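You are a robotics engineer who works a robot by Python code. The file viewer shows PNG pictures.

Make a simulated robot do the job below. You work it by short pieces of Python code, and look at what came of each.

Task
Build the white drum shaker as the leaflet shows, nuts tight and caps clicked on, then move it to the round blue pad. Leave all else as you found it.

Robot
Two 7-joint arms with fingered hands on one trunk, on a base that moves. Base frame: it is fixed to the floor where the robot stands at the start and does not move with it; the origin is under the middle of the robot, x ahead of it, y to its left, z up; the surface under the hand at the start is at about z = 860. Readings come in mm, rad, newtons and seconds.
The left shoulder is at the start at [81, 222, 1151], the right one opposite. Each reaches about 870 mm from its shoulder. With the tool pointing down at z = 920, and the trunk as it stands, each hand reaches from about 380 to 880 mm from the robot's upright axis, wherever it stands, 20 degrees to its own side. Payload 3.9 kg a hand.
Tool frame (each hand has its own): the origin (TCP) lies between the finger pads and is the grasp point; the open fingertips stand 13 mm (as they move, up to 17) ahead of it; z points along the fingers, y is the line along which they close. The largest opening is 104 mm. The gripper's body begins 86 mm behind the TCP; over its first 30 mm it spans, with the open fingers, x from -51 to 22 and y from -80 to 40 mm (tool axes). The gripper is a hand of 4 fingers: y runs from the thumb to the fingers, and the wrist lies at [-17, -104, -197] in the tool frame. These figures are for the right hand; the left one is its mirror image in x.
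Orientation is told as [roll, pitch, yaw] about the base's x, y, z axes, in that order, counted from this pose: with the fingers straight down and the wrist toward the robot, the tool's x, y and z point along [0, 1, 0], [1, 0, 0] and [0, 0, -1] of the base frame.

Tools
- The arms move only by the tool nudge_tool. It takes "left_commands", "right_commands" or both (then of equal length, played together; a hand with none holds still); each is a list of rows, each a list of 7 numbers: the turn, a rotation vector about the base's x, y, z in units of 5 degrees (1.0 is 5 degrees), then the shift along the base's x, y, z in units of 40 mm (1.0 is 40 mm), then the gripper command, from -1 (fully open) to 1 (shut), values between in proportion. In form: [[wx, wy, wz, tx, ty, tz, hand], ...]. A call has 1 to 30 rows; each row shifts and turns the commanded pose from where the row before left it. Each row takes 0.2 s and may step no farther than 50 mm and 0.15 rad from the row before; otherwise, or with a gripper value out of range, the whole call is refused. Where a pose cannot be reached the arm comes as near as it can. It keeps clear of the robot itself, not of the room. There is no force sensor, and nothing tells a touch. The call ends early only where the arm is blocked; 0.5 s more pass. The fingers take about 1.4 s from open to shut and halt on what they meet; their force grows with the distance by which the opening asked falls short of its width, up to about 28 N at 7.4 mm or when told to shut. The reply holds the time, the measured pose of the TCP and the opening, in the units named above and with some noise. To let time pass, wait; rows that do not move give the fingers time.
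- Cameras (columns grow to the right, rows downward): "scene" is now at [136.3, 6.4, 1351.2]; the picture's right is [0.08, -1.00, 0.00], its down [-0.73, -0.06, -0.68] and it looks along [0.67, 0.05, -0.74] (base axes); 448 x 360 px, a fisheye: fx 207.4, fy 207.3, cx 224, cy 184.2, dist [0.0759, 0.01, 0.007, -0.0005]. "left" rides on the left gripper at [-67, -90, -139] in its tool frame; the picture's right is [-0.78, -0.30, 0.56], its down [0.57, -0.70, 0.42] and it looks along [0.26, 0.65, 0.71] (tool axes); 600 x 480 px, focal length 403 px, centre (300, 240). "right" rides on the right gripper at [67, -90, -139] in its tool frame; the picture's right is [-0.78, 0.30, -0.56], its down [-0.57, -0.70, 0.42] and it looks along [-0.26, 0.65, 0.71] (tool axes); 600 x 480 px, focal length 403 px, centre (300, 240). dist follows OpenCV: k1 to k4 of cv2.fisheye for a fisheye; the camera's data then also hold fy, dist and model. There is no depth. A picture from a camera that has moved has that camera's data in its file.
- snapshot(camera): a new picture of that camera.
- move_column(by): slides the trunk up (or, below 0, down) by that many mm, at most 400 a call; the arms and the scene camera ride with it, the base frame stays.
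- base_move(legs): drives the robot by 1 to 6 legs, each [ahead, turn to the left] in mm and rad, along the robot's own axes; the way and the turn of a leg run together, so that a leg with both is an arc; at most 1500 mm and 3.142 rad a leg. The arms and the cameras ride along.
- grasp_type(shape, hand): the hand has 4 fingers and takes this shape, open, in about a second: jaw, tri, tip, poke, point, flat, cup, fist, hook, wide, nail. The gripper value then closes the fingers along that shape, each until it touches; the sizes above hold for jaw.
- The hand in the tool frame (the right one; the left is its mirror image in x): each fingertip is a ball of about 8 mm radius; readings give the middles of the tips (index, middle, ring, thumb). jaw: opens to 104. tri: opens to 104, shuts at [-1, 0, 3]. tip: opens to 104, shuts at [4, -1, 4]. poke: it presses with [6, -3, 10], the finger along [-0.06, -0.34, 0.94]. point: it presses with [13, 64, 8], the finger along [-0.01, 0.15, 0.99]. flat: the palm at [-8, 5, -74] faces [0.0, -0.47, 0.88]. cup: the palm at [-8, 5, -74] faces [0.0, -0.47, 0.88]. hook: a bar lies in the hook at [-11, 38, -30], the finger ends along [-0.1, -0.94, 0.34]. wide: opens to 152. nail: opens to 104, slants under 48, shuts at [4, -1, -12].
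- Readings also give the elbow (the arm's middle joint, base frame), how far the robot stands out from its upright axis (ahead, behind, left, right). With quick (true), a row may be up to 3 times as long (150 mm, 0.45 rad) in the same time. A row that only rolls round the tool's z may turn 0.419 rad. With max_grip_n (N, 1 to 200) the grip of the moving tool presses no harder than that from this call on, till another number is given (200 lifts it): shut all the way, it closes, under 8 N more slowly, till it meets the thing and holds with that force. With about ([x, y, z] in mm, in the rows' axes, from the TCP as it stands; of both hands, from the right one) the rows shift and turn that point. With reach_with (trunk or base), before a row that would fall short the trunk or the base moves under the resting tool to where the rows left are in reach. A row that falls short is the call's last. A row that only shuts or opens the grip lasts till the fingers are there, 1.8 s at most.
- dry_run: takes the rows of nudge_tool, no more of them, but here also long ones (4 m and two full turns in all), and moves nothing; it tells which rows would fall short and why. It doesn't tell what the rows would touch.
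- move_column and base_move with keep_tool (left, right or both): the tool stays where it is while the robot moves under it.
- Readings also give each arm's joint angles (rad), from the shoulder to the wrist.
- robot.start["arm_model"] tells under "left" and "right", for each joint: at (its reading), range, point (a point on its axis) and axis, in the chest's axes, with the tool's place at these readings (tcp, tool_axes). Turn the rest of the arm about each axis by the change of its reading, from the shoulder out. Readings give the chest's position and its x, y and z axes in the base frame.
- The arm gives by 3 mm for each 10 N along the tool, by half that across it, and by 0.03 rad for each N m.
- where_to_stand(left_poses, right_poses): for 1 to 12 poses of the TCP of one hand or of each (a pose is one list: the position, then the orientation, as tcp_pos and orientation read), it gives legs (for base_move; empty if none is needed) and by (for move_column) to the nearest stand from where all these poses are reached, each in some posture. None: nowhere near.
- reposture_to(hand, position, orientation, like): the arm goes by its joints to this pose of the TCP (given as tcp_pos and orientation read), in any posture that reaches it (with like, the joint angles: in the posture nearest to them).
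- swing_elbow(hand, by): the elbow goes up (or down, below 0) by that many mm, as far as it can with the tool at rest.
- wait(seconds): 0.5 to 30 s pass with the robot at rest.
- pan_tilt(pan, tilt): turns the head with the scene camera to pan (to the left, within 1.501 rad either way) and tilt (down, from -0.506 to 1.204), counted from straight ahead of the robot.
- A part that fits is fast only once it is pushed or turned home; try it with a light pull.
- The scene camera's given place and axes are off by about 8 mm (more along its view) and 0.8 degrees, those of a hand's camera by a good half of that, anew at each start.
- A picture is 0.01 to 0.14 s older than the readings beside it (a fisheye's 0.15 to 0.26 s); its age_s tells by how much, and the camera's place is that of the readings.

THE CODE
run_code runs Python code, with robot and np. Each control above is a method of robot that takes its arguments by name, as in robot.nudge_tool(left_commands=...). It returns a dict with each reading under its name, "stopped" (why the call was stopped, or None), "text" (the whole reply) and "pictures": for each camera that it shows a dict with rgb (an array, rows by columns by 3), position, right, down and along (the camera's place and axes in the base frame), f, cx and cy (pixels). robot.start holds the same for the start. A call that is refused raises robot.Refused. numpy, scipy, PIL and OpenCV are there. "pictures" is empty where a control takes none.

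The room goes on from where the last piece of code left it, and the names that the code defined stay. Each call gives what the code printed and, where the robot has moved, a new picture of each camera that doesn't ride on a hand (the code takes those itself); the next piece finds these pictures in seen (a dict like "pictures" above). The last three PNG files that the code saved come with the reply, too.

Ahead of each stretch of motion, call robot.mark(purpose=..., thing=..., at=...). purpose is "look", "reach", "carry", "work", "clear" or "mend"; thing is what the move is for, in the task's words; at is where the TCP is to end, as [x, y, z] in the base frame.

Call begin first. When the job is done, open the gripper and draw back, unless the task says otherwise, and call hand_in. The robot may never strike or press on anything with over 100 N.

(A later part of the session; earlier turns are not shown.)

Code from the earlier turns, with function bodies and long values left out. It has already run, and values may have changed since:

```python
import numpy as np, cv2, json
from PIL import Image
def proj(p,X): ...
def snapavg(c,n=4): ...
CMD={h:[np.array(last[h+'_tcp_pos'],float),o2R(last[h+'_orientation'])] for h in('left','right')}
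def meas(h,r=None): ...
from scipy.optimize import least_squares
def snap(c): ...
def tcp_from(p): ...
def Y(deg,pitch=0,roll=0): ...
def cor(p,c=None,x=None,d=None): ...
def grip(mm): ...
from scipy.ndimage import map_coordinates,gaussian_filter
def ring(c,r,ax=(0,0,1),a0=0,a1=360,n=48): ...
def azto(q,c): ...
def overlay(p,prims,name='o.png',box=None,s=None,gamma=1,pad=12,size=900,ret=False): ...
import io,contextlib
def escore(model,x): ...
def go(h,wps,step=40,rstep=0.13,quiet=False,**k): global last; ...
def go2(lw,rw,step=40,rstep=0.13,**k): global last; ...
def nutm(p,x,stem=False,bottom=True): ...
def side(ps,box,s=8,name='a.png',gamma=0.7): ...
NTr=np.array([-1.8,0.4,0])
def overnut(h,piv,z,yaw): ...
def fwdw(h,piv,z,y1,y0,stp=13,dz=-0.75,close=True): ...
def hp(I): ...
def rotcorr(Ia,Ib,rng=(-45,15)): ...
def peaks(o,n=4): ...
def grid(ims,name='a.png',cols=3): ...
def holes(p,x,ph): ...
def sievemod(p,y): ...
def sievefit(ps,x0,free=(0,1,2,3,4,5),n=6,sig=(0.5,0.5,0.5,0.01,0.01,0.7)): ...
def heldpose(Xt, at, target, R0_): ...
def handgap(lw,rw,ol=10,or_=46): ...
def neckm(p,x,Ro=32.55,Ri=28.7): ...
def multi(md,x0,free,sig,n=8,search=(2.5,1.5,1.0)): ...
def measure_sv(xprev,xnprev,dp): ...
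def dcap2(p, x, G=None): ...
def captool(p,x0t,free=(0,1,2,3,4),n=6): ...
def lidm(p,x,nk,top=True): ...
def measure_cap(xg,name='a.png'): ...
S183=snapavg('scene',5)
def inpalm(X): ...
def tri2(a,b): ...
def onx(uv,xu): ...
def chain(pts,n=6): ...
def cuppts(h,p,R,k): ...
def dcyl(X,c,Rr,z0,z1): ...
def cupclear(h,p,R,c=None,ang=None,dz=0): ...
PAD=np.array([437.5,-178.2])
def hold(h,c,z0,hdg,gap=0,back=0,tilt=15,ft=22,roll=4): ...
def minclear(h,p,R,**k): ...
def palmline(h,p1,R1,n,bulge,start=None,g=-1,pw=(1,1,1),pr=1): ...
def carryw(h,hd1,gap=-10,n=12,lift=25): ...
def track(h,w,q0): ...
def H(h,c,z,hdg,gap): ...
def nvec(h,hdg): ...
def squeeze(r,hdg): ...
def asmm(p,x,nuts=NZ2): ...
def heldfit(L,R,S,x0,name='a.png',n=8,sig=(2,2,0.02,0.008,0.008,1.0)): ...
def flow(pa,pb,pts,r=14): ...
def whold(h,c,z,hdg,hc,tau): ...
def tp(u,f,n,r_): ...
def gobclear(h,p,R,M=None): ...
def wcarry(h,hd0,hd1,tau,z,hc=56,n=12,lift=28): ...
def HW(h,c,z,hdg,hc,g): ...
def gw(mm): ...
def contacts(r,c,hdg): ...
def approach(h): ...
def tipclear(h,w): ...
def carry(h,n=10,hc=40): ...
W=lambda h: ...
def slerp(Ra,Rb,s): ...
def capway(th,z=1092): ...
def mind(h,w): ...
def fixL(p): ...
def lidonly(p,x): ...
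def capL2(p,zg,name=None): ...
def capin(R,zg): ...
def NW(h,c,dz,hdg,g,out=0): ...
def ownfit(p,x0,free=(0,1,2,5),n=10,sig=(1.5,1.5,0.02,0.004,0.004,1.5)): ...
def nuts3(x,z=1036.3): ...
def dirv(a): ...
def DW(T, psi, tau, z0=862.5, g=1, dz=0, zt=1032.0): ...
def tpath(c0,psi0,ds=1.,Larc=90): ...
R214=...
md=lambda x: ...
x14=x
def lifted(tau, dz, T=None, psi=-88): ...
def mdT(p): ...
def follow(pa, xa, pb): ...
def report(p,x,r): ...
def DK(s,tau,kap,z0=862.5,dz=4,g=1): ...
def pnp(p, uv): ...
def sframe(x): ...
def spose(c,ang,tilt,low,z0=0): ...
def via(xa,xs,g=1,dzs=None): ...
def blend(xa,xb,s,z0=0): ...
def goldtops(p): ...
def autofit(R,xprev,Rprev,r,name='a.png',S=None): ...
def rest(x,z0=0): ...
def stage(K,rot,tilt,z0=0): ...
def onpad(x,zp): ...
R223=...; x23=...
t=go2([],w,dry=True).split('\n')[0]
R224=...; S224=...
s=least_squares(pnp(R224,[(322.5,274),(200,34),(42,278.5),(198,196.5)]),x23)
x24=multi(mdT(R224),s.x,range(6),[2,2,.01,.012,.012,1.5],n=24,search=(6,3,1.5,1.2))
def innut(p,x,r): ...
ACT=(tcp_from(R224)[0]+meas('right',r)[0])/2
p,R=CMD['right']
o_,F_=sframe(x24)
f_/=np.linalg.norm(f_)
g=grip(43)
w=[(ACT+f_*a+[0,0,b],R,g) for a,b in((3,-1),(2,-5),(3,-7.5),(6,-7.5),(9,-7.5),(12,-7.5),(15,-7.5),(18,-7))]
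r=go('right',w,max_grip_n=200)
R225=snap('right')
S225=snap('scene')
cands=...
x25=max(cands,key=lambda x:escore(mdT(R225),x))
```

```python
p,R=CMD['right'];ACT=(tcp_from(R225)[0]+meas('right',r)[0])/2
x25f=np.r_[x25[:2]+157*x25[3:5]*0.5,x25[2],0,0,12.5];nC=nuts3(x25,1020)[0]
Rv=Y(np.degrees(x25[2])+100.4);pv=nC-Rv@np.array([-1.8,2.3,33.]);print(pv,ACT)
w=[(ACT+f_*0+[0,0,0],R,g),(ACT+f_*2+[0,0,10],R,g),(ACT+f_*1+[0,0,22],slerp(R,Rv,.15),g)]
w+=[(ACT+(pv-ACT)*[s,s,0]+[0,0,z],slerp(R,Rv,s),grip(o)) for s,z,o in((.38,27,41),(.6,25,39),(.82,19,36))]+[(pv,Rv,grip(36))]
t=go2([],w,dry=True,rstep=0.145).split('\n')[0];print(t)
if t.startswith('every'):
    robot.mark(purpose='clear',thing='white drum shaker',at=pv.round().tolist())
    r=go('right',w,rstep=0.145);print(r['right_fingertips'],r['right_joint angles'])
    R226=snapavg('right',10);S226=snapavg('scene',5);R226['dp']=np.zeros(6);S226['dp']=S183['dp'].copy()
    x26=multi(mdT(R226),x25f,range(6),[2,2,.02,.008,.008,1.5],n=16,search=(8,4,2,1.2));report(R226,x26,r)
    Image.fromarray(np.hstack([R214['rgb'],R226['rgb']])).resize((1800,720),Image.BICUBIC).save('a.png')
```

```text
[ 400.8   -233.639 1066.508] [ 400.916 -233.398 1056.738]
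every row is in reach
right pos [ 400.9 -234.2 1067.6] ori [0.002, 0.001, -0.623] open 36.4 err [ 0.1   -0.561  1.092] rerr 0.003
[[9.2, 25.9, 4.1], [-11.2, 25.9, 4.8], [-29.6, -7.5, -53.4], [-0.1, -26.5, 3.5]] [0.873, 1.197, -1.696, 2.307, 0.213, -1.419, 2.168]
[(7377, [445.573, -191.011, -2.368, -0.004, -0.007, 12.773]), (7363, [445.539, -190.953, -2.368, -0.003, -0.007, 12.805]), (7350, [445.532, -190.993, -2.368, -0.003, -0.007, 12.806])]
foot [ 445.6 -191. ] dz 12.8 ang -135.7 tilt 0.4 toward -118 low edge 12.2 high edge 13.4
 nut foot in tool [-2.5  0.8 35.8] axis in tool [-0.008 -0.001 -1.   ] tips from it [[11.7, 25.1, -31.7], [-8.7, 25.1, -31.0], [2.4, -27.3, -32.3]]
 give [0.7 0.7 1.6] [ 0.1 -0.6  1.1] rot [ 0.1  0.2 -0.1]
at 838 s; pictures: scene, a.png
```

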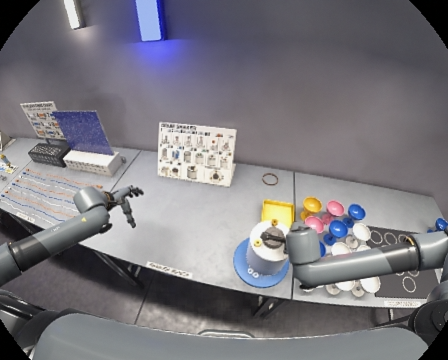

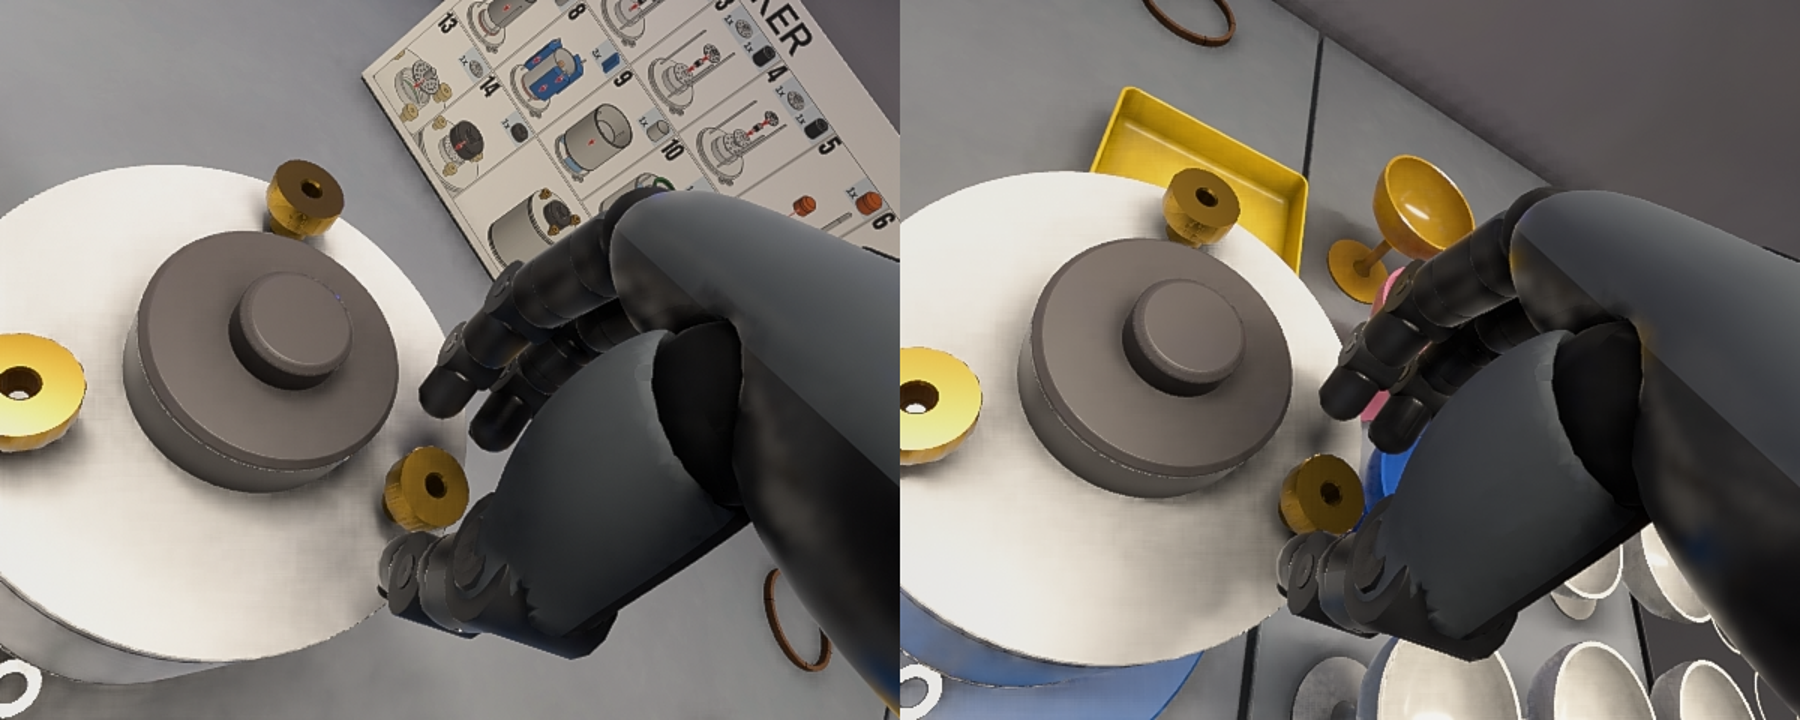

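```python
def nutfit(p,x,i):
    n=nuts3(x,1041.4)[i];md=lambda y:nutm(p,np.r_[y[:3],x[3],x[4]])
    with contextlib.redirect_stdout(io.StringIO()):y=multi(md,n,(0,1),[.5,.5,0],n=5,search=(2.5,1.5,1.0))
    return y
def wrap(p,x,i,a0=None,span=85):
    n=nutfit(p,x,i);q=cor(p);o,F=sframe(x);az=azto(q,n)-np.degrees(x[2]);a0=az if a0 is None else a0
    A=np.radians(a0+np.arange(-span,span,0.15));Z=np.arange(0,-10,-0.04)
    X=n+(np.stack(np.broadcast_arrays(12.05*np.cos(A)[None],12.05*np.sin(A)[None],Z[:,None]),-1))@F.T;uv=proj(q,X.reshape(-1,3))-0.5
    return np.stack([map_coordinates(p['rgb'][...,k].astype(float),[uv[:,1],uv[:,0]],order=3,mode='nearest') for k in range(3)],-1).reshape(len(Z),len(A),3),a0
def shown(I):
    g=I[...,0]+I[...,1];g=g/gaussian_filter(g,(30,30));return np.clip(128+(g-1)*1100,0,255)[20:230]
rows=[]
for i,nm in((0,'C'),(1,'A')):
    Ia,a0=wrap(R214,x14,i);Ib,_=wrap(R226,x26,i,a0);print(nm,peaks(rotcorr(Ia,Ib,(-60,60))));rows+=[shown(Ia),np.zeros((4,Ia.shape[1])),shown(Ib),np.zeros((14,Ia.shape[1]))]
Image.fromarray(np.vstack(rows).astype(np.uint8)).save('a.png')
T=[]
for i in range(3):
    t_=[]
    for p,x in((R214,x14),(R226,x26)):
        u,v=proj(cor(p),nuts3(x,1036)[i][None])[0];h=48 if i==2 else 36
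        t_.append((255*(np.array(Image.fromarray(p['rgb']).crop((int(u-h),int(v-h),int(u+h),int(v+h))).resize((560,560),Image.BICUBIC))/255.)**(0.6 if i<2 else 1.2)).astype(np.uint8))
    T.append(np.vstack(t_))
Image.fromarray(np.hstack(T)).save('b.png')
```

```text
C [(np.float64(-7.4), np.float64(0.33)), (np.float64(3.2), np.float64(0.24)), (np.float64(-28.8), np.float64(0.2)), (np.float64(13.5), np.float64(0.19))]
A [(np.float64(-0.2), np.float64(0.48)), (np.float64(23.4), np.float64(0.18)), (np.float64(-36.3), np.float64(0.09)), (np.float64(9.8), np.float64(0.09))]
at 838 s; pictures: a.png, b.png
```

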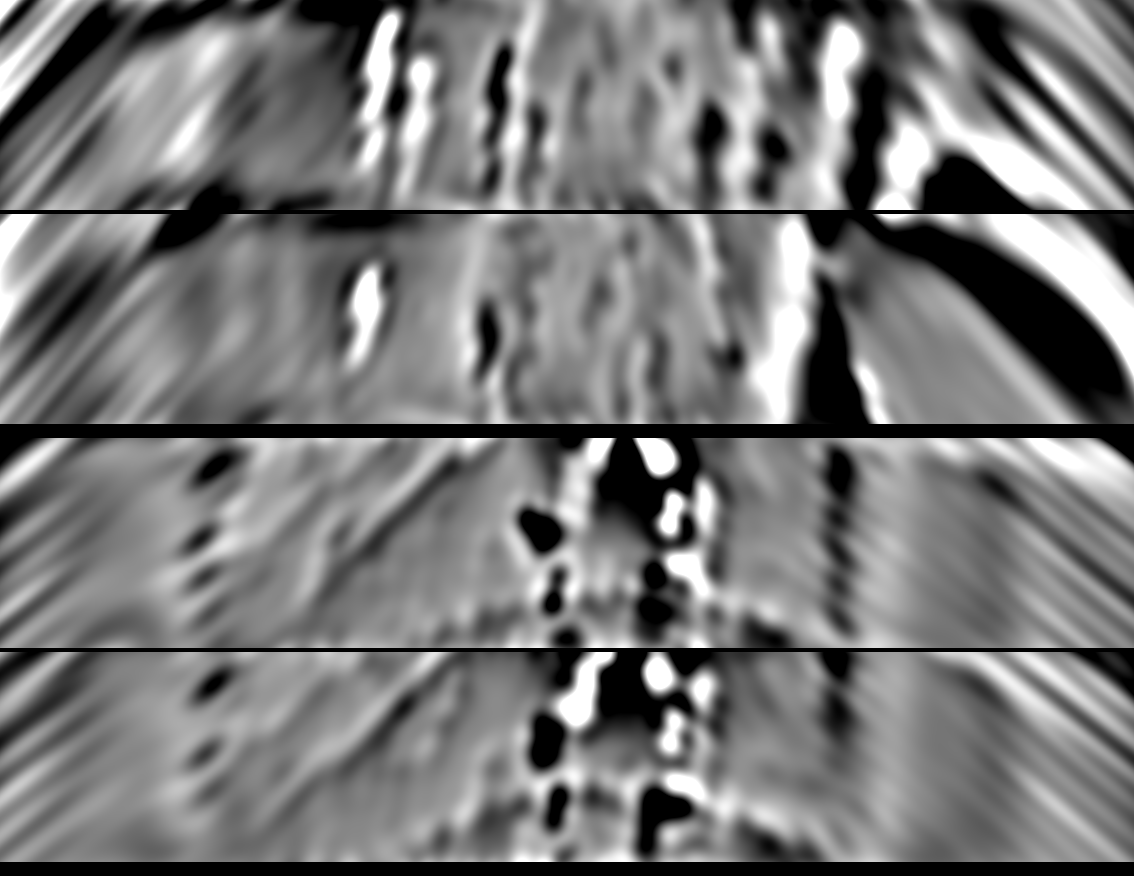

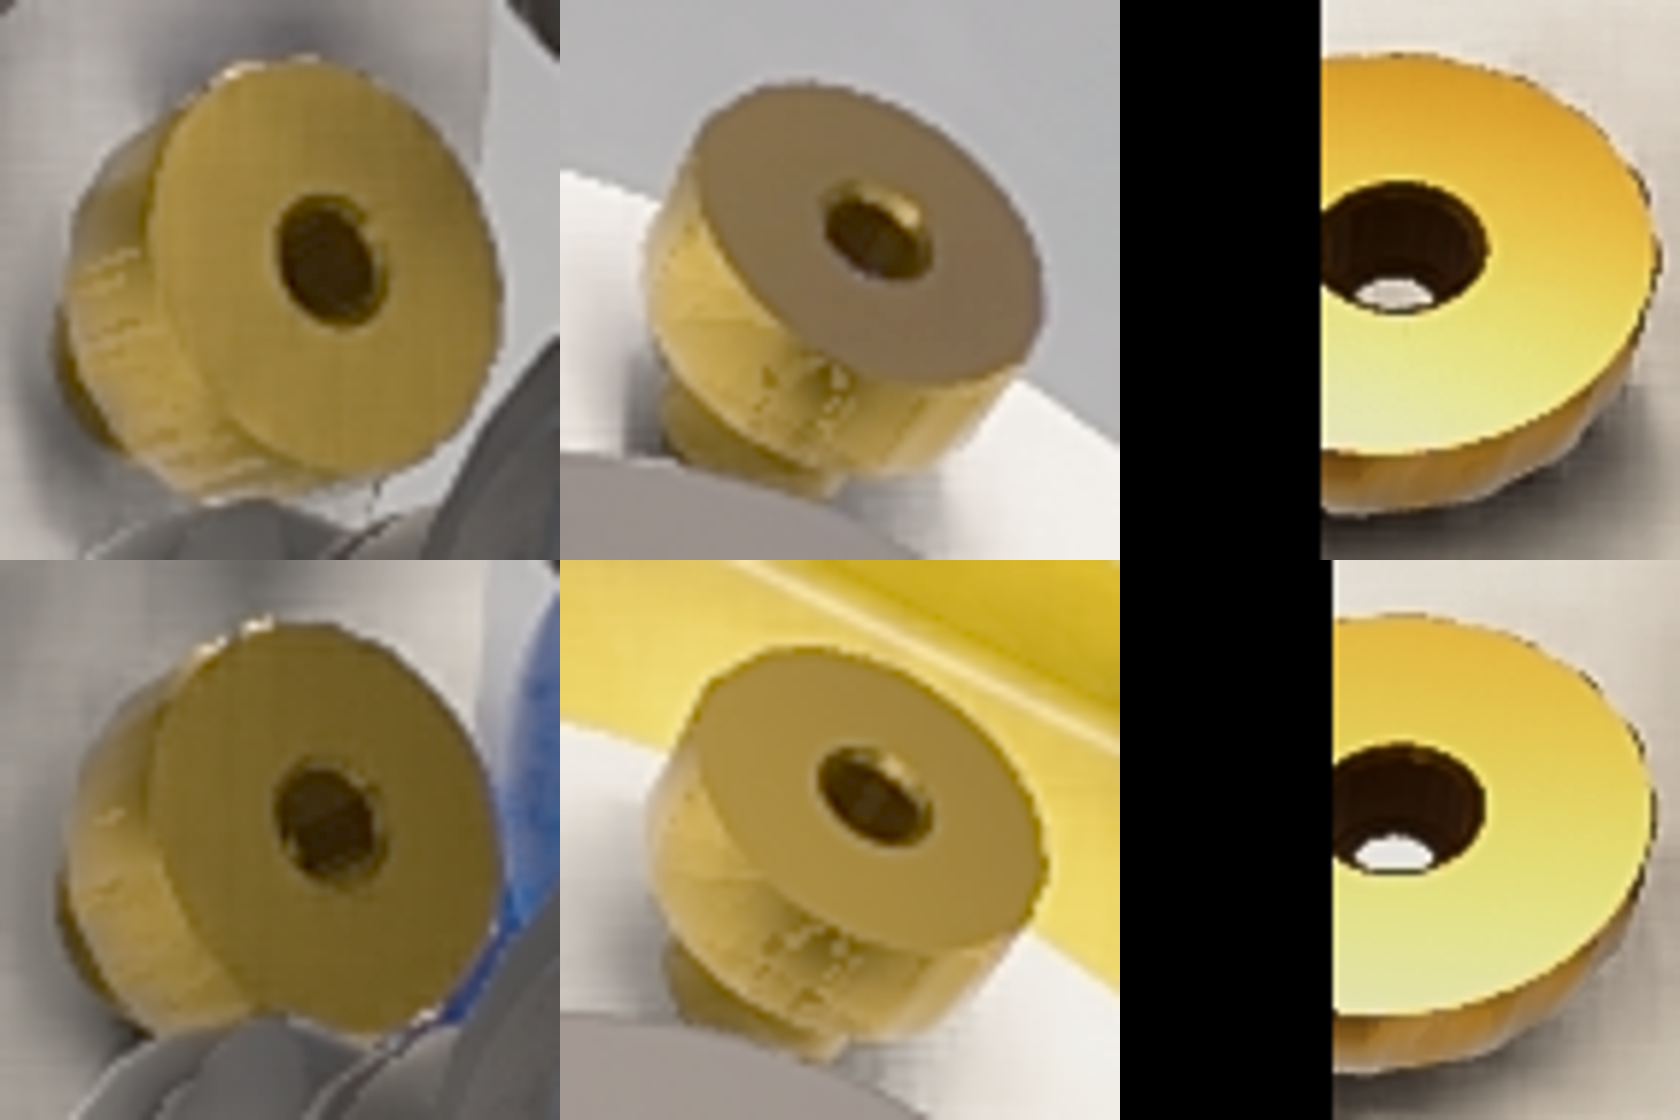

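```python
def shk(p,x0):
    p['dp']=np.zeros(6)
    with contextlib.redirect_stdout(io.StringIO()):return multi(mdT(p),x0,(0,1,2,5),[1.2,1.2,.015,0,0,1],n=10,search=(5,2.5,1.2))
base_=np.r_[596.3,159.3,-1.535,0,0,0]
XS={n:shk(globals()[n],base_) for n in('R200','R201','R202','R205','R209','R210','L209','L210','L214','L200','L202')};XS['R214']=x14;XS['R226']=x26
def azs(n,i): p=globals()[n];x=XS[n];return (azto(cor(p),nuts3(x,1041)[i])-np.degrees(x[2])+180)%360-180
def cmpn(a,b,i,show_=None):
    za,zb=azs(a,i),azs(b,i);d=(zb-za+180)%360-180;a0=za+d/2;sp=80-abs(d)/2
    Ia,_=wrap(globals()[a],XS[a],i,a0,sp);Ib,_=wrap(globals()[b],XS[b],i,a0,sp)
    print('CAB'[i],a,b,'view diff %.0f'%d,[(float(u),float(v)) for u,v in peaks(rotcorr(Ia,Ib,(-40,40)),3)])
    if show_ is not None: show_+=[np.pad(shown(I),((0,6),(0,1100-I.shape[1]))) for I in(Ia,Ib)]
rows=[]
cmpn('R209','R214',0,rows);cmpn('L209','R214',0,rows);cmpn('L209','R226',0,rows);cmpn('L210','R226',0);cmpn('R209','R226',0);cmpn('R210','R214',0)
cmpn('R200','R226',1);cmpn('R202','R226',1);cmpn('R209','R226',1);cmpn('L209','L214',1)
cmpn('R200','R214',2);cmpn('R209','R214',2);cmpn('R214','R226',2);cmpn('R202','R226',2);cmpn('L209','L214',2)
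Image.fromarray(np.vstack(rows).astype(np.uint8)).save('a.png')
```

```text
C R209 R214 view diff -38 [(30.4, 0.21), (5.4, 0.18), (5.8, 0.18)]
C L209 R214 view diff 15 [(3.9, 0.28), (-37.9, 0.17), (11.2, 0.13)]
C L209 R226 view diff 13 [(-24.4, 0.23), (-30.8, 0.22), (-18.6, 0.14)]
C L210 R226 view diff 11 [(-38.8, 0.17), (-17.2, 0.14), (-24.8, 0.13)]
C R209 R226 view diff -40 [(-35.4, 0.18), (-26.0, 0.15), (21.6, 0.12)]
C R210 R214 view diff -30 [(5.8, 0.15), (29.4, 0.14), (-15.4, 0.14)]
A R200 R226 view diff 32 [(34.8, 0.11), (11.5, 0.09), (18.8, 0.08)]
A R202 R226 view diff 32 [(0.9, 0.13), (-22.0, 0.12), (19.3, 0.11)]
A R209 R226 view diff -23 [(24.4, 0.17), (-6.3, 0.16), (9.8, 0.13)]
A L209 L214 view diff -33 [(-23.4, 0.12), (-1.8, 0.12), (-13.5, 0.1)]
B R200 R214 view diff 98 [(-6.8, 0.03), (12.9, 0.03), (-6.0, 0.03)]
B R209 R214 view diff -30 [(8.7, 0.14), (-32.1, 0.13), (-0.4, 0.12)]
B R214 R226 view diff 0 [(0.9, 0.43), (-3.9, 0.15), (-13.6, 0.14)]
B R202 R226 view diff 98 [(-16.3, 0.05), (-30.3, 0.04), (31.4, 0.04)]
B L209 L214 view diff -83 [(-21.8, 0.29), (-9.0, 0.17), (17.4, 0.17)]
at 838 s; pictures: a.png
```

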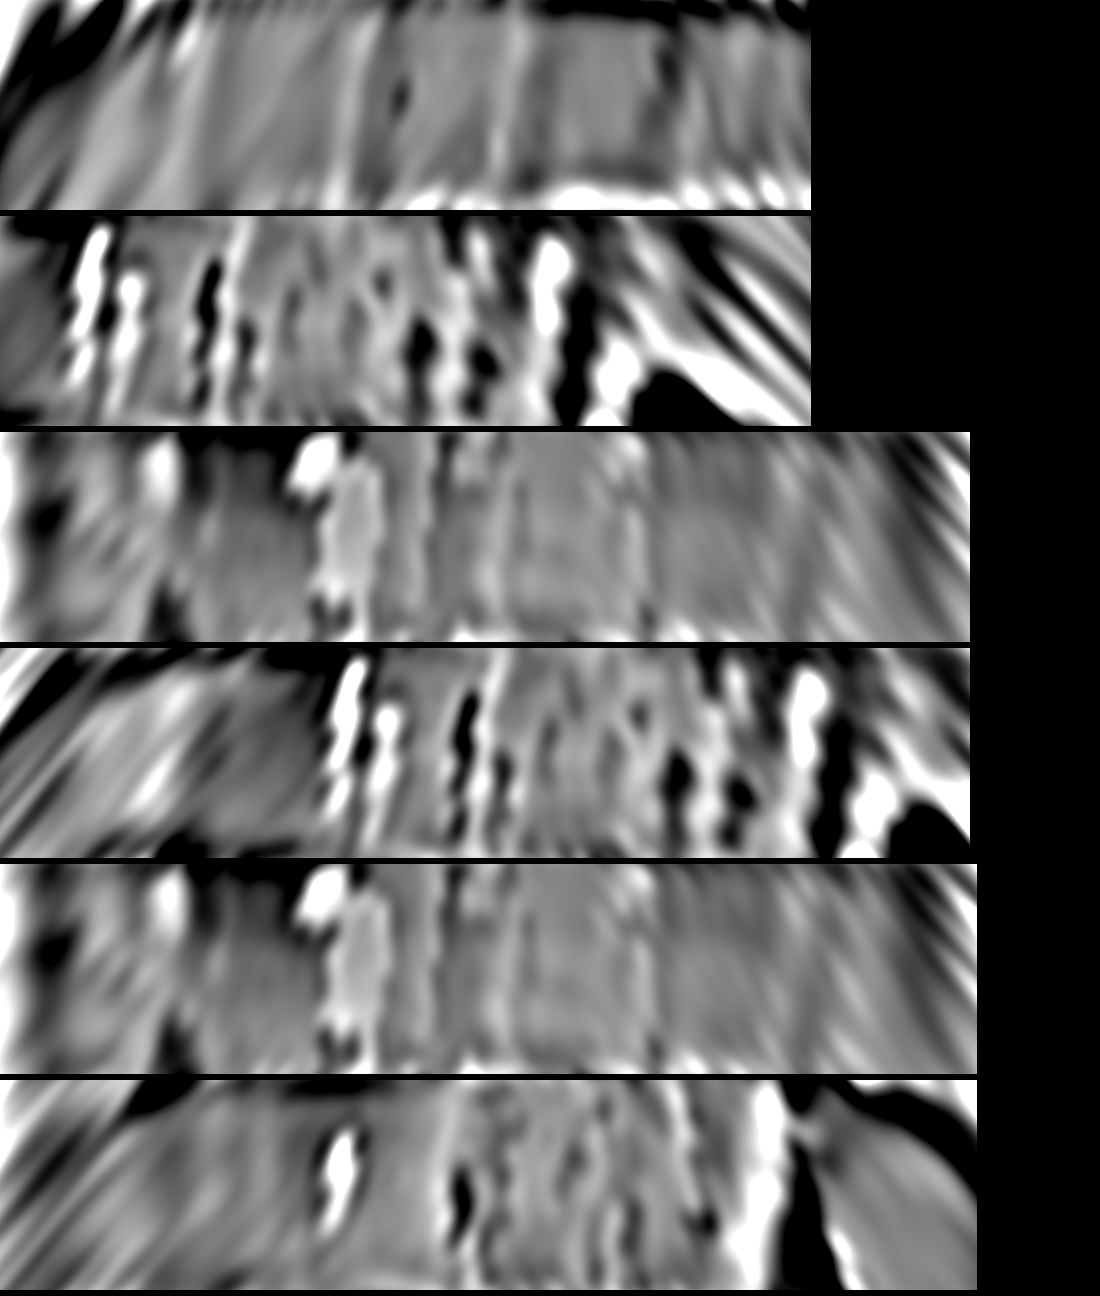

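```python
def outline(p,x,i):
    n=nutfit(p,x,i);q=cor(p);o,F=sframe(x);az=azto(q,n)-np.degrees(x[2]);res=[]
    rgb=p['rgb'].astype(float)
    for z,A in((0,az+np.arange(100,260,1.5)),(-10.2,az+np.arange(-75,75,1.5)),(0,az+np.arange(-80,80,1.5))):
        rr=np.arange(11.0,13.2,0.03);a=np.radians(A)
        X=n+np.stack(np.broadcast_arrays(rr[None]*np.cos(a)[:,None],rr[None]*np.sin(a)[:,None],z+0*rr[None]),-1)@F.T;uv=proj(q,X.reshape(-1,3))-0.5
        I=np.stack([map_coordinates(rgb[...,k],[uv[:,1],uv[:,0]],order=3,mode='constant',cval=np.nan) for k in range(3)],-1).reshape(len(A),len(rr),3)
        G=np.linalg.norm(np.gradient(I,axis=1),axis=2);G=np.nan_to_num(G);W_=np.maximum(G-0.45*G.max(1,keepdims=True),0)+1e-9;r_=(W_*rr).sum(1)/W_.sum(1);wt=np.clip(G.max(1)/1.0,0,1)*(np.abs(r_-np.median(r_))<0.6)
        res.append((A,r_,wt))
    return res
def phase(res,N):
    z=0;tot=0
    for A,r_,wt in res:
        if wt.sum()<15:continue
        u=(A-A.mean())/80;B=np.c_[u**0,u,u**2,u**3];c=np.linalg.lstsq(B*wt[:,None],r_*wt,rcond=None)[0];e=np.clip(r_-B@c,-.35,.35)*wt
        z+=(e*np.exp(1j*N*np.radians(A))).sum();tot+=wt.sum()
    return 2*z/max(tot,1)
OL={}
for n in XS:
    for i in range(3):
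        try:
            u=proj(cor(globals()[n]),nuts3(XS[n],1041)[i][None])[0]
            if 5<u[0]<595 and 5<u[1]<475: OL[n,i]=outline(globals()[n],XS[n],i)
        except Exception as e: pass
print([(N,round(np.mean([abs(phase(v,N)) for v in OL.values()]),3)) for N in(10,12,14,15,16,17,18,20,24)])
N=max((12,14,15,16,17,18,20,24),key=lambda N:np.mean([abs(phase(v,N)) for v in OL.values()]))
for i in range(3): print('CAB'[i],[(n,round(float(np.degrees(np.angle(phase(OL[n,i],N)))/N),1),round(float(abs(phase(OL[n,i],N))),2)) for n in XS if (n,i) in OL])
```

```text
numpy/_core/fromnumeric.py:3860: RuntimeWarning: Mean of empty slice.
  return _methods._mean(a, axis=axis, dtype=dtype,
numpy/_core/_methods.py:144: RuntimeWarning: invalid value encountered in scalar divide
  ret = ret.dtype.type(ret / rcount)
[(10, np.float64(0.035)), (12, np.float64(0.032)), (14, np.float64(0.031)), (15, np.float64(0.036)), (16, np.float64(0.049)), (17, np.float64(0.03)), (18, np.float64(0.027)), (20, np.float64(0.026)), (24, np.float64(0.025))]
C [('R200', -6.2, 0.08), ('R201', 8.6, 0.05), ('R202', 0.0, 0.0), ('R205', 0.0, 0.0), ('R209', -9.8, 0.08), ('R210', 10.0, 0.04), ('L209', 10.3, 0.08), ('L210', -10.7, 0.07), ('L200', 4.2, 0.01), ('L202', -1.0, 0.07), ('R214', -5.7, 0.06), ('R226', 8.2, 0.05)]
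A [('R200', 9.0, 0.1), ('R201', 9.4, 0.03), ('R202', 8.7, 0.04), ('R205', 10.4, 0.06), ('R209', -10.9, 0.0), ('R210', 8.8, 0.03), ('L209', 7.4, 0.03), ('L210', 9.4, 0.03), ('L214', 8.6, 0.06), ('L200', 7.6, 0.05), ('L202', 8.3, 0.11), ('R214', -10.5, 0.01), ('R226', -10.4, 0.03)]
B [('R200', -1.9, 0.05), ('R201', -2.4, 0.07), ('R202', -2.9, 0.06), ('R205', -0.3, 0.07), ('R210', -1.4, 0.05), ('L209', -1.1, 0.01), ('L210', -5.6, 0.02), ('L214', -0.7, 0.05), ('L200', 3.4, 0.02), ('L202', 7.3, 0.03), ('R214', -1.6, 0.1), ('R226', 0.6, 0.08)]
at 838 s; pictures: none, as the robot has not moved
```

```python
for n in('R213','L213','R211','L211'): XS[n]=shk(globals()[n],base_)
rows=[]
cmpn('R209','R213',1,rows);cmpn('R209','R213',2,rows);cmpn('L209','L213',1,rows);cmpn('R209','R210',1);cmpn('R209','R210',2);cmpn('L209','L213',0);cmpn('L209','L210',0)
Image.fromarray(np.vstack(rows).astype(np.uint8)).save('a.png')
for nm,p,x in(('before',R214,x14),('now',R226,x26)):
    xx=multi(mdT(p),x,range(6),[.5,.5,.005,.003,.003,.5],n=4);o,F=sframe(xx)
    with contextlib.redirect_stdout(io.StringIO()):y=multi(lambda y:dcap2(p,y),np.r_[o+F[:,2]*157.5,xx[3:5]],range(3),[.7,.7,.7,0,0],n=8)
    print(nm,'cap seat in the lid frame',(F.T@(y[:3]-o)-[0,0,157.5]).round(2))
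Image.fromarray(S226['rgb']).resize((1568,1260),Image.BICUBIC).save('b.png')
```

```text
A R209 R213 view diff -3 [(0.8, 0.12), (-13.8, 0.12), (-29.8, 0.12)]
B R209 R213 view diff -1 [(-0.6, 0.52), (-8.5, 0.22), (-27.3, 0.13)]
A L209 L213 view diff 2 [(-0.2, 0.28), (-0.8, 0.27), (29.6, 0.1)]
A R209 R210 view diff -4 [(0.2, 0.28), (-14.4, 0.18), (37.9, 0.16)]
B R209 R210 view diff -2 [(-0.6, 0.21), (-8.7, 0.12), (15.2, 0.1)]
C L209 L213 view diff 3 [(2.6, 0.47), (15.3, 0.16), (27.3, 0.13)]
C L209 L210 view diff 3 [(-0.3, 0.3), (12.9, 0.15), (31.5, 0.13)]
[(7508, [597.897, 157.391, -1.541, 0.0, 0.0, 0.869]), (7504, [597.993, 157.431, -1.541, 0.0, -0.0, 0.81]), (7498, [597.954, 157.515, -1.541, 0.0, -0.001, 0.833])]
before cap seat in the lid frame [ 0.42 -0.03 -0.11]
[(7397, [445.531, -190.858, -2.367, -0.003, -0.008, 12.786]), (7381, [445.53, -190.928, -2.368, -0.003, -0.007, 12.805]), (7293, [445.446, -191.128, -2.368, -0.003, -0.005, 12.857])]
now cap seat in the lid frame [-0.63  0.53 -0.51]
at 838 s; pictures: a.png, b.png
```

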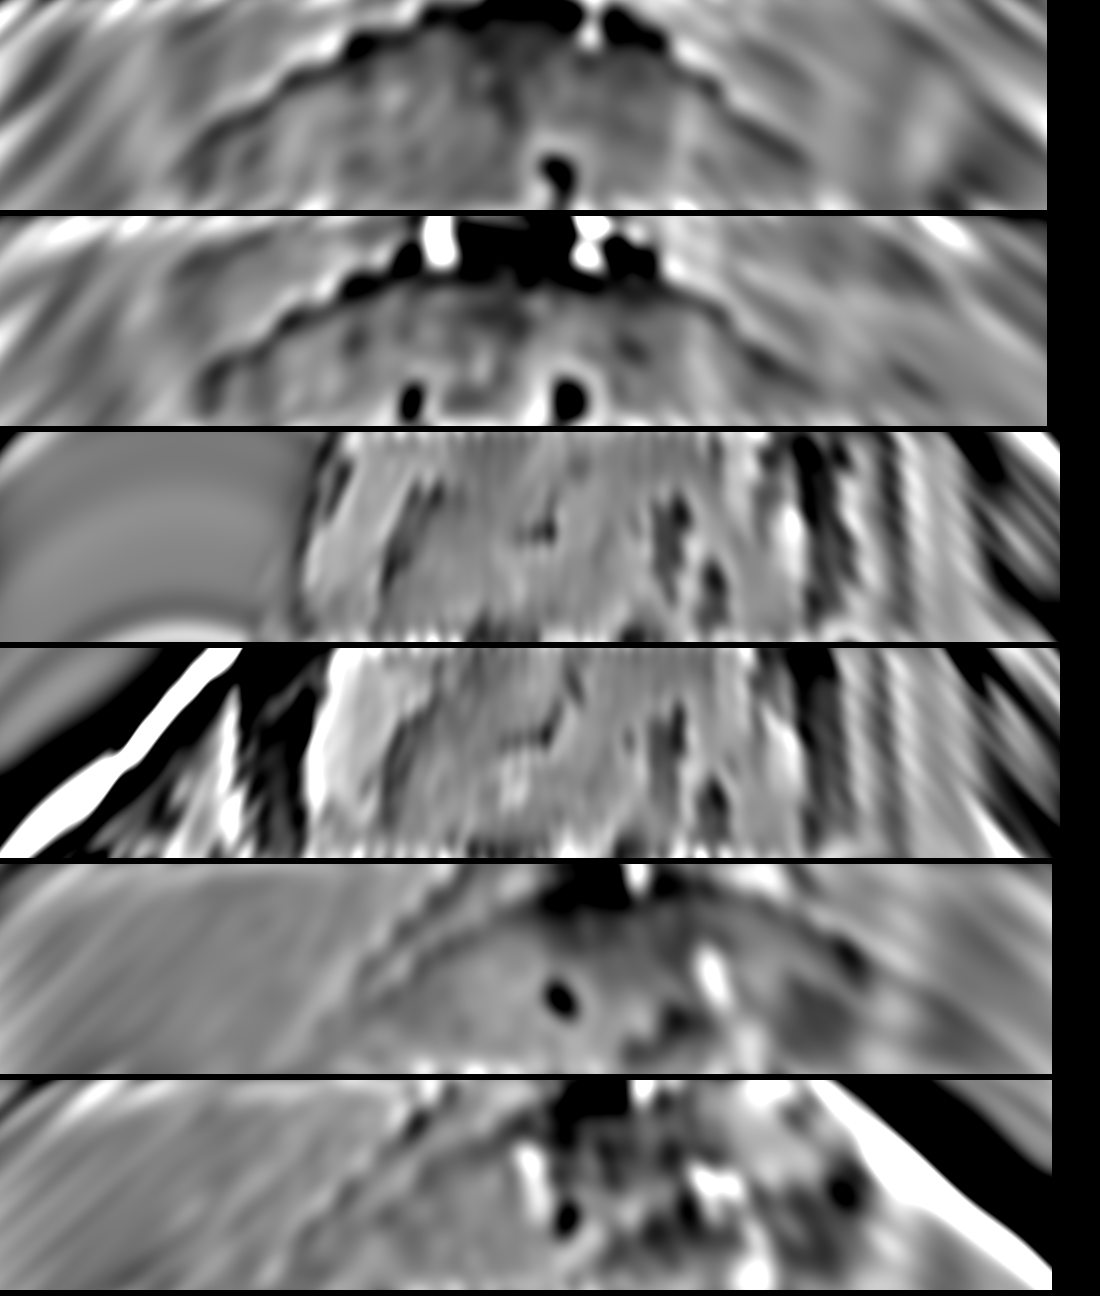

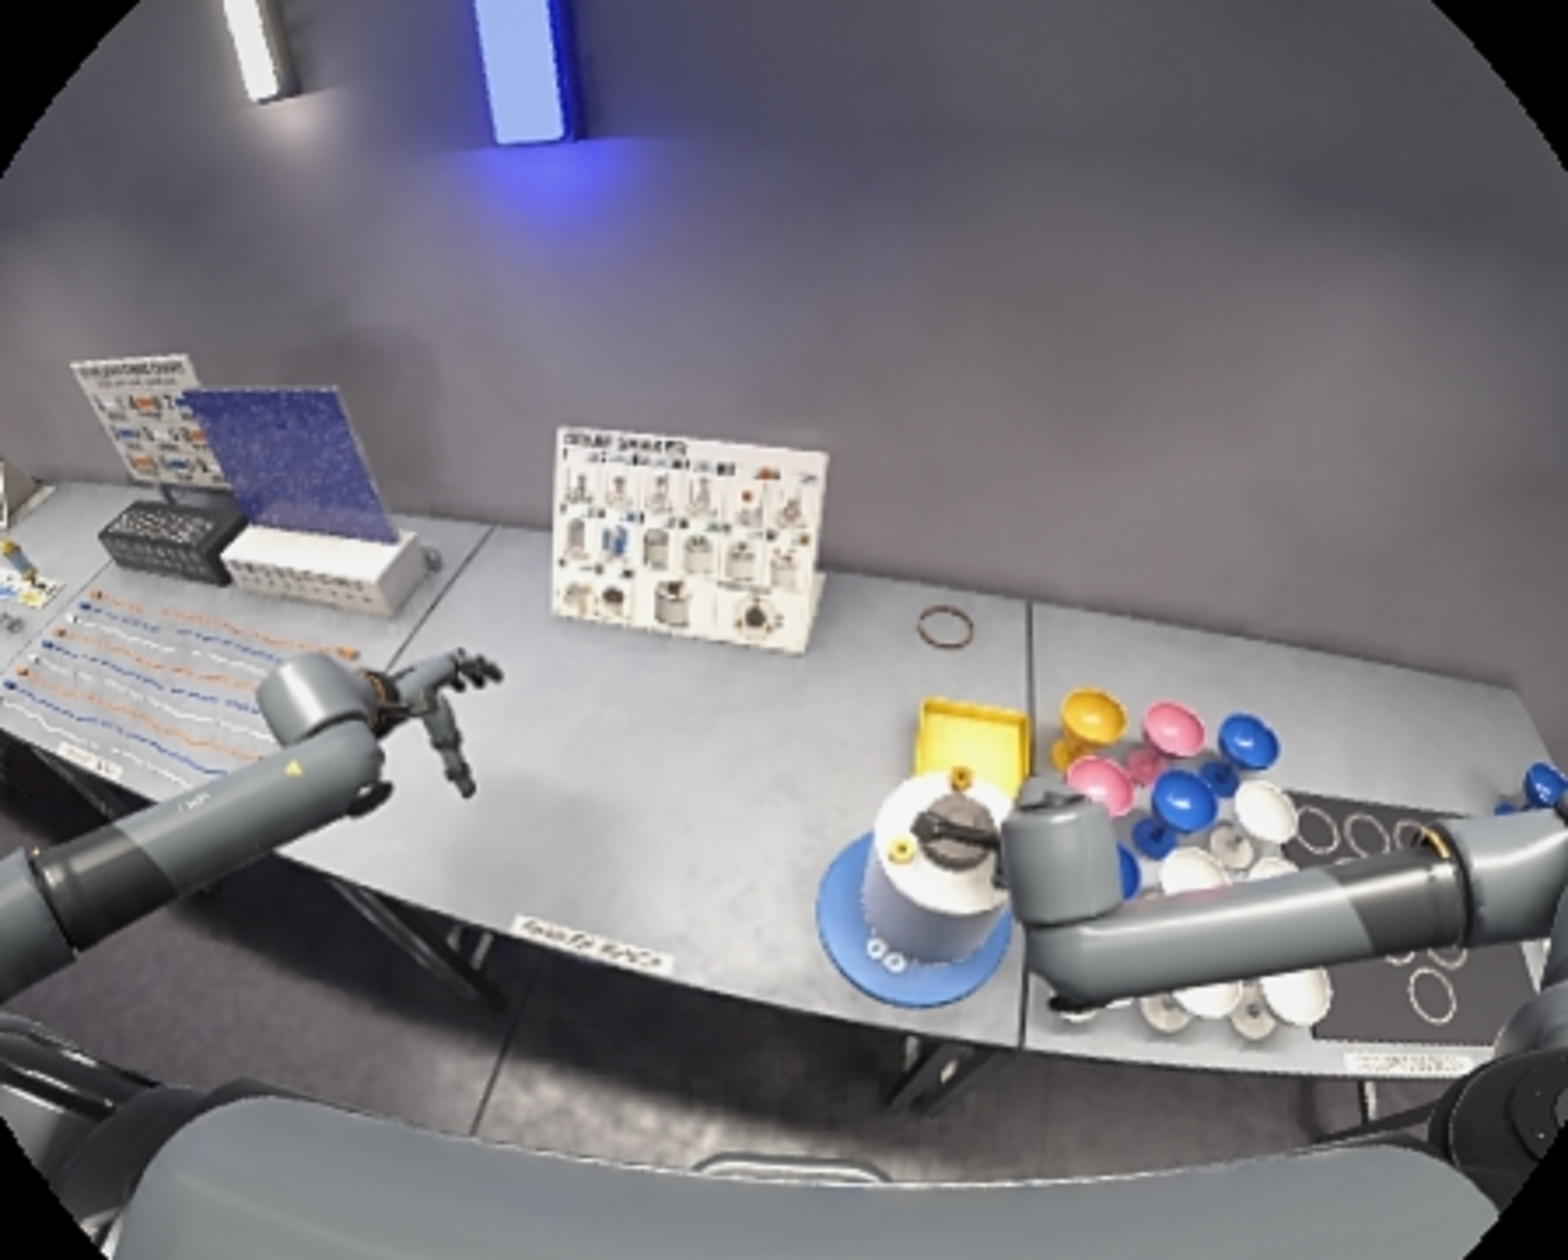

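```python
R227=snapavg('right',16)
for k in('position','right','down','along'):R227[k]=R226[k]
R227['dp']=np.zeros(6);R227['rgb']=np.round((R227['rgb']*16.+R226['rgb']*10.)/26).astype(np.uint8)
def tex(I):
    g=np.log(I[...,:2].mean(-1).clip(5));d=gaussian_filter(g,(4,2))-gaussian_filter(g,(25,14));v=d-d[30:220].mean(0,keepdims=True)
    nz=lambda d:np.tanh(d/(np.sqrt(gaussian_filter(d**2,(40,40)))+1e-4));return nz(d),nz(v)
def scan(Ia,Ib,lo,hi):
    o=[]
    A=tex(Ia);B=tex(Ib)
    for k in range(-400,400,2):
        c0,c1=max(lo,lo-k),min(hi,hi-k);row=[k*0.15]
        for a,b in zip(A,B):
            row.append(max(np.corrcoef(a[35:215,c0:c1].ravel(),b[35+dv:215+dv,c0+k:c1+k].ravel())[0,1] for dv in(-10,-5,0,5,10)) if c1-c0>90 else 0)
        o.append(row)
    o=np.array(o);return [[(float(u),float(v)) for u,v in peaks(o[:,[0,j]],4)] for j in(1,2)]
Ia,a0=wrap(R214,x14,0);Ib,_=wrap(R227,x26,0,a0)
print('C',scan(Ia,Ib,300,770))
Ia2,a2=wrap(R214,x14,2);Ib2,_=wrap(R227,x26,2,a2);print('B',scan(Ia2,Ib2,300,770))
im=[shown(Ia)[:,280:800]]
for k in(-49,101):im+=[np.zeros((5,520)),shown(Ib)[:,280+k:800+k]]
Image.fromarray(np.vstack(im).astype(np.uint8)).resize((1040,1280),Image.BICUBIC).save('a.png')
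```

```text
C [[(-7.8, 0.38), (-56.7, 0.26), (-29.1, 0.25), (-1.8, 0.25)], [(-8.1, 0.33), (-23.4, 0.29), (-1.5, 0.29), (13.5, 0.23)]]
B [[(0.9, 0.78), (-30.3, 0.15), (36.9, 0.15), (16.2, 0.14)], [(0.9, 0.81), (35.7, 0.19), (-48.9, 0.19), (53.1, 0.17)]]
at 838 s; pictures: a.png
```

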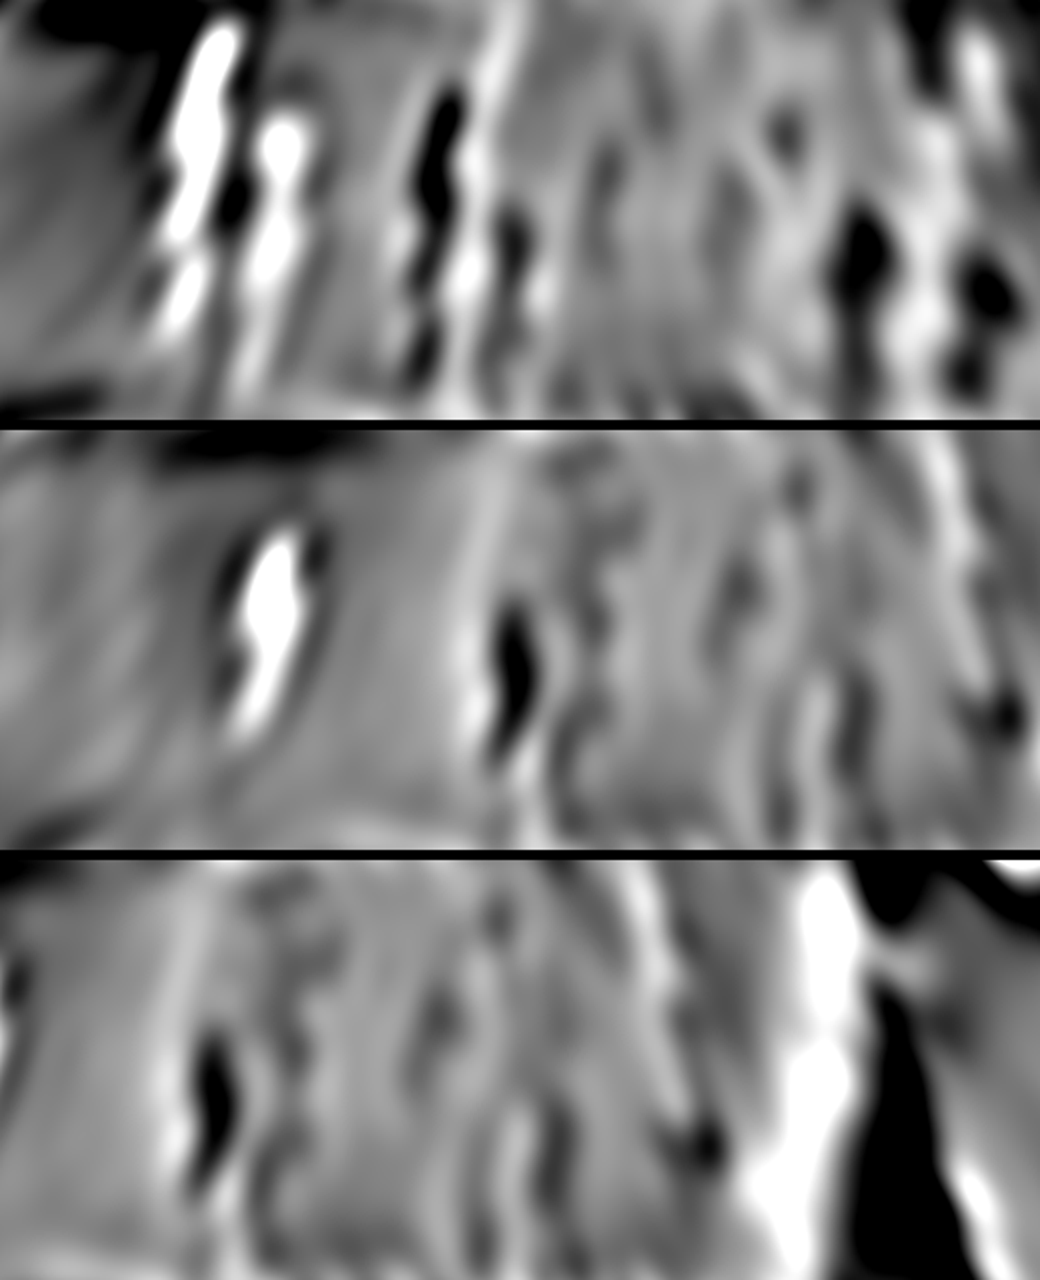

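```python
print(NTr)
p,R=CMD['right'];y0=np.degrees(np.arctan2(R[1,1],R[0,1]));piv=(p+R@NTr)[:2];zc=p[2]-16.4+(R@NTr)[2]
robot.mark(purpose='work',thing='nut of the white drum shaker',at=(p-[0,0,16.4]).round().tolist())
w=[(*overnut('right',piv,zc+7,y0),grip(33)),(*overnut('right',piv,zc,y0),grip(31))]
w2=[(*overnut('right',piv,zc,y0),1)]+fwdw('right',piv,zc,y0,y0-20,stp=5,dz=0,close=False)
t=go2([],w+w2,dry=True).split('\n')[0];print(t,y0,w[-1][0])
if t.startswith('every'):
    r=go('right',w,max_grip_n=20);R228=snapavg('right',6)
    r=go('right',w2,max_grip_n=20);print(r['right_fingertips'])
    R229=snapavg('right',4)
    for n in('R228','R229'):XS[n]=shk(globals()[n],np.r_[x26[:3],0,0,12.5]);print(n,XS[n].round(2),np.degrees(XS[n][2]).round(1))
    side([R228,R229],(235,255,355,385),s=7,name='a.png',gamma=0.55)
```

```text
[-1.8  0.4  0. ]
every row is in reach -35.56624462858937 [ 400.8   -233.639 1050.108]
right pos [ 399.7 -233.2 1050.9] ori [0.002, 0.001, -0.623] open 31.0 err [-1.1    0.439  0.792] rerr 0.003
right pos [ 402.3 -233.4 1050.7] ori [-0.002, 0.001, -0.973] open 17.7 err [0.963 0.588 0.592] rerr 0.004
[[7.7, 15.1, 3.3], [-11.7, 18.6, 4.3], [-29.9, -7.5, -61.2], [-0.4, -15.4, 2.3]]
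R228 [ 444.82 -193.26   -2.37    0.      0.     13.3 ] -135.8
R229 [ 446.73 -193.43   -2.37    0.      0.     12.78] -135.7
at 841 s; pictures: scene, a.png
```

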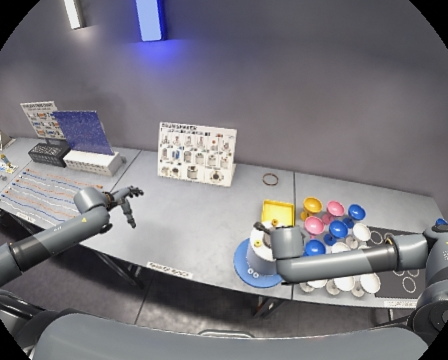

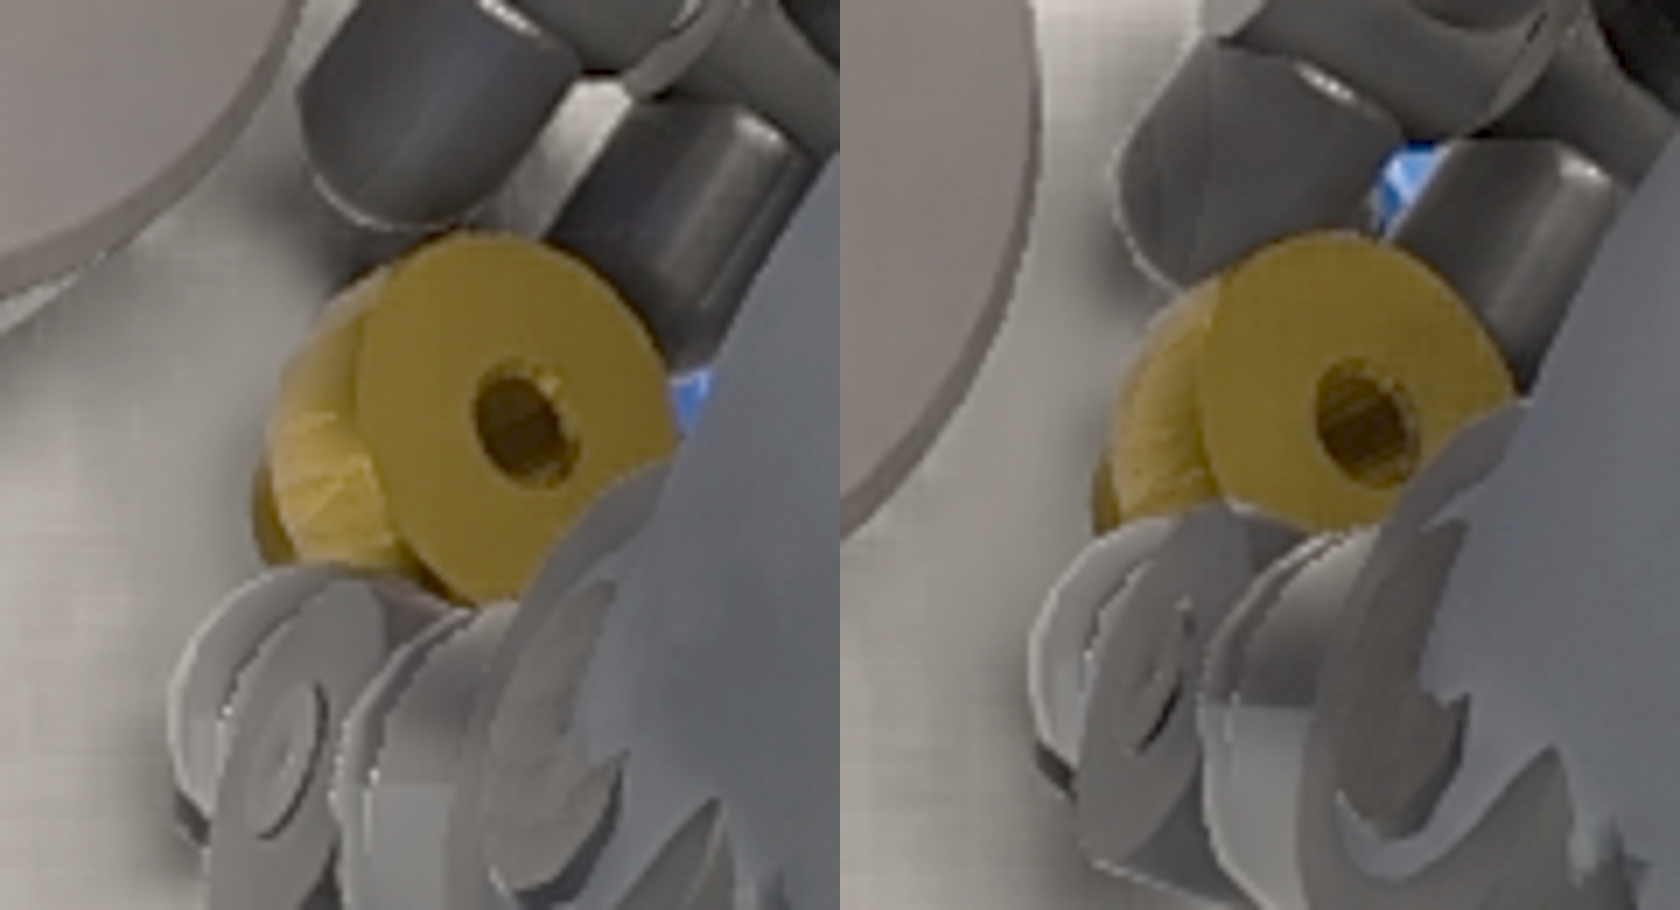

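```python
r=go('right',fwdw('right',piv,zc,y0-20,y0-31,stp=5.6,dz=0,close=False),max_grip_n=22);print(r['right_fingertips'])
R230=snapavg('right',4);XS['R230']=shk(R230,np.r_[x26[:3],0,0,12.5]);print(XS['R230'].round(2),np.degrees(XS['R230'][2]).round(1))
side([R229,R230],(255,270,345,350),s=10,name='a.png',gamma=0.5)
for n in('R226','R228','R229','R230'):
    z=phase(outline(globals()[n],XS[n],0),16);print(n,round(np.degrees(np.angle(z))/16,1),round(abs(z),2))
```

```text
right pos [ 402.4 -234.3 1050.1] ori [0.0, 0.001, -1.156] open 16.4 err [ 0.829 -0.047 -0.008] rerr 0.006
[[7.3, 15.0, 3.1], [-10.2, 17.9, 4.3], [-29.8, -5.9, -63.9], [0.4, -15.3, 2.6]]
[ 445.36 -193.91   -2.37    0.      0.     12.79] -135.8
R226 8.2 0.05
R228 9.3 0.04
R229 -4.9 0.02
R230 8.7 0.05
at 842 s; pictures: scene, a.png
```

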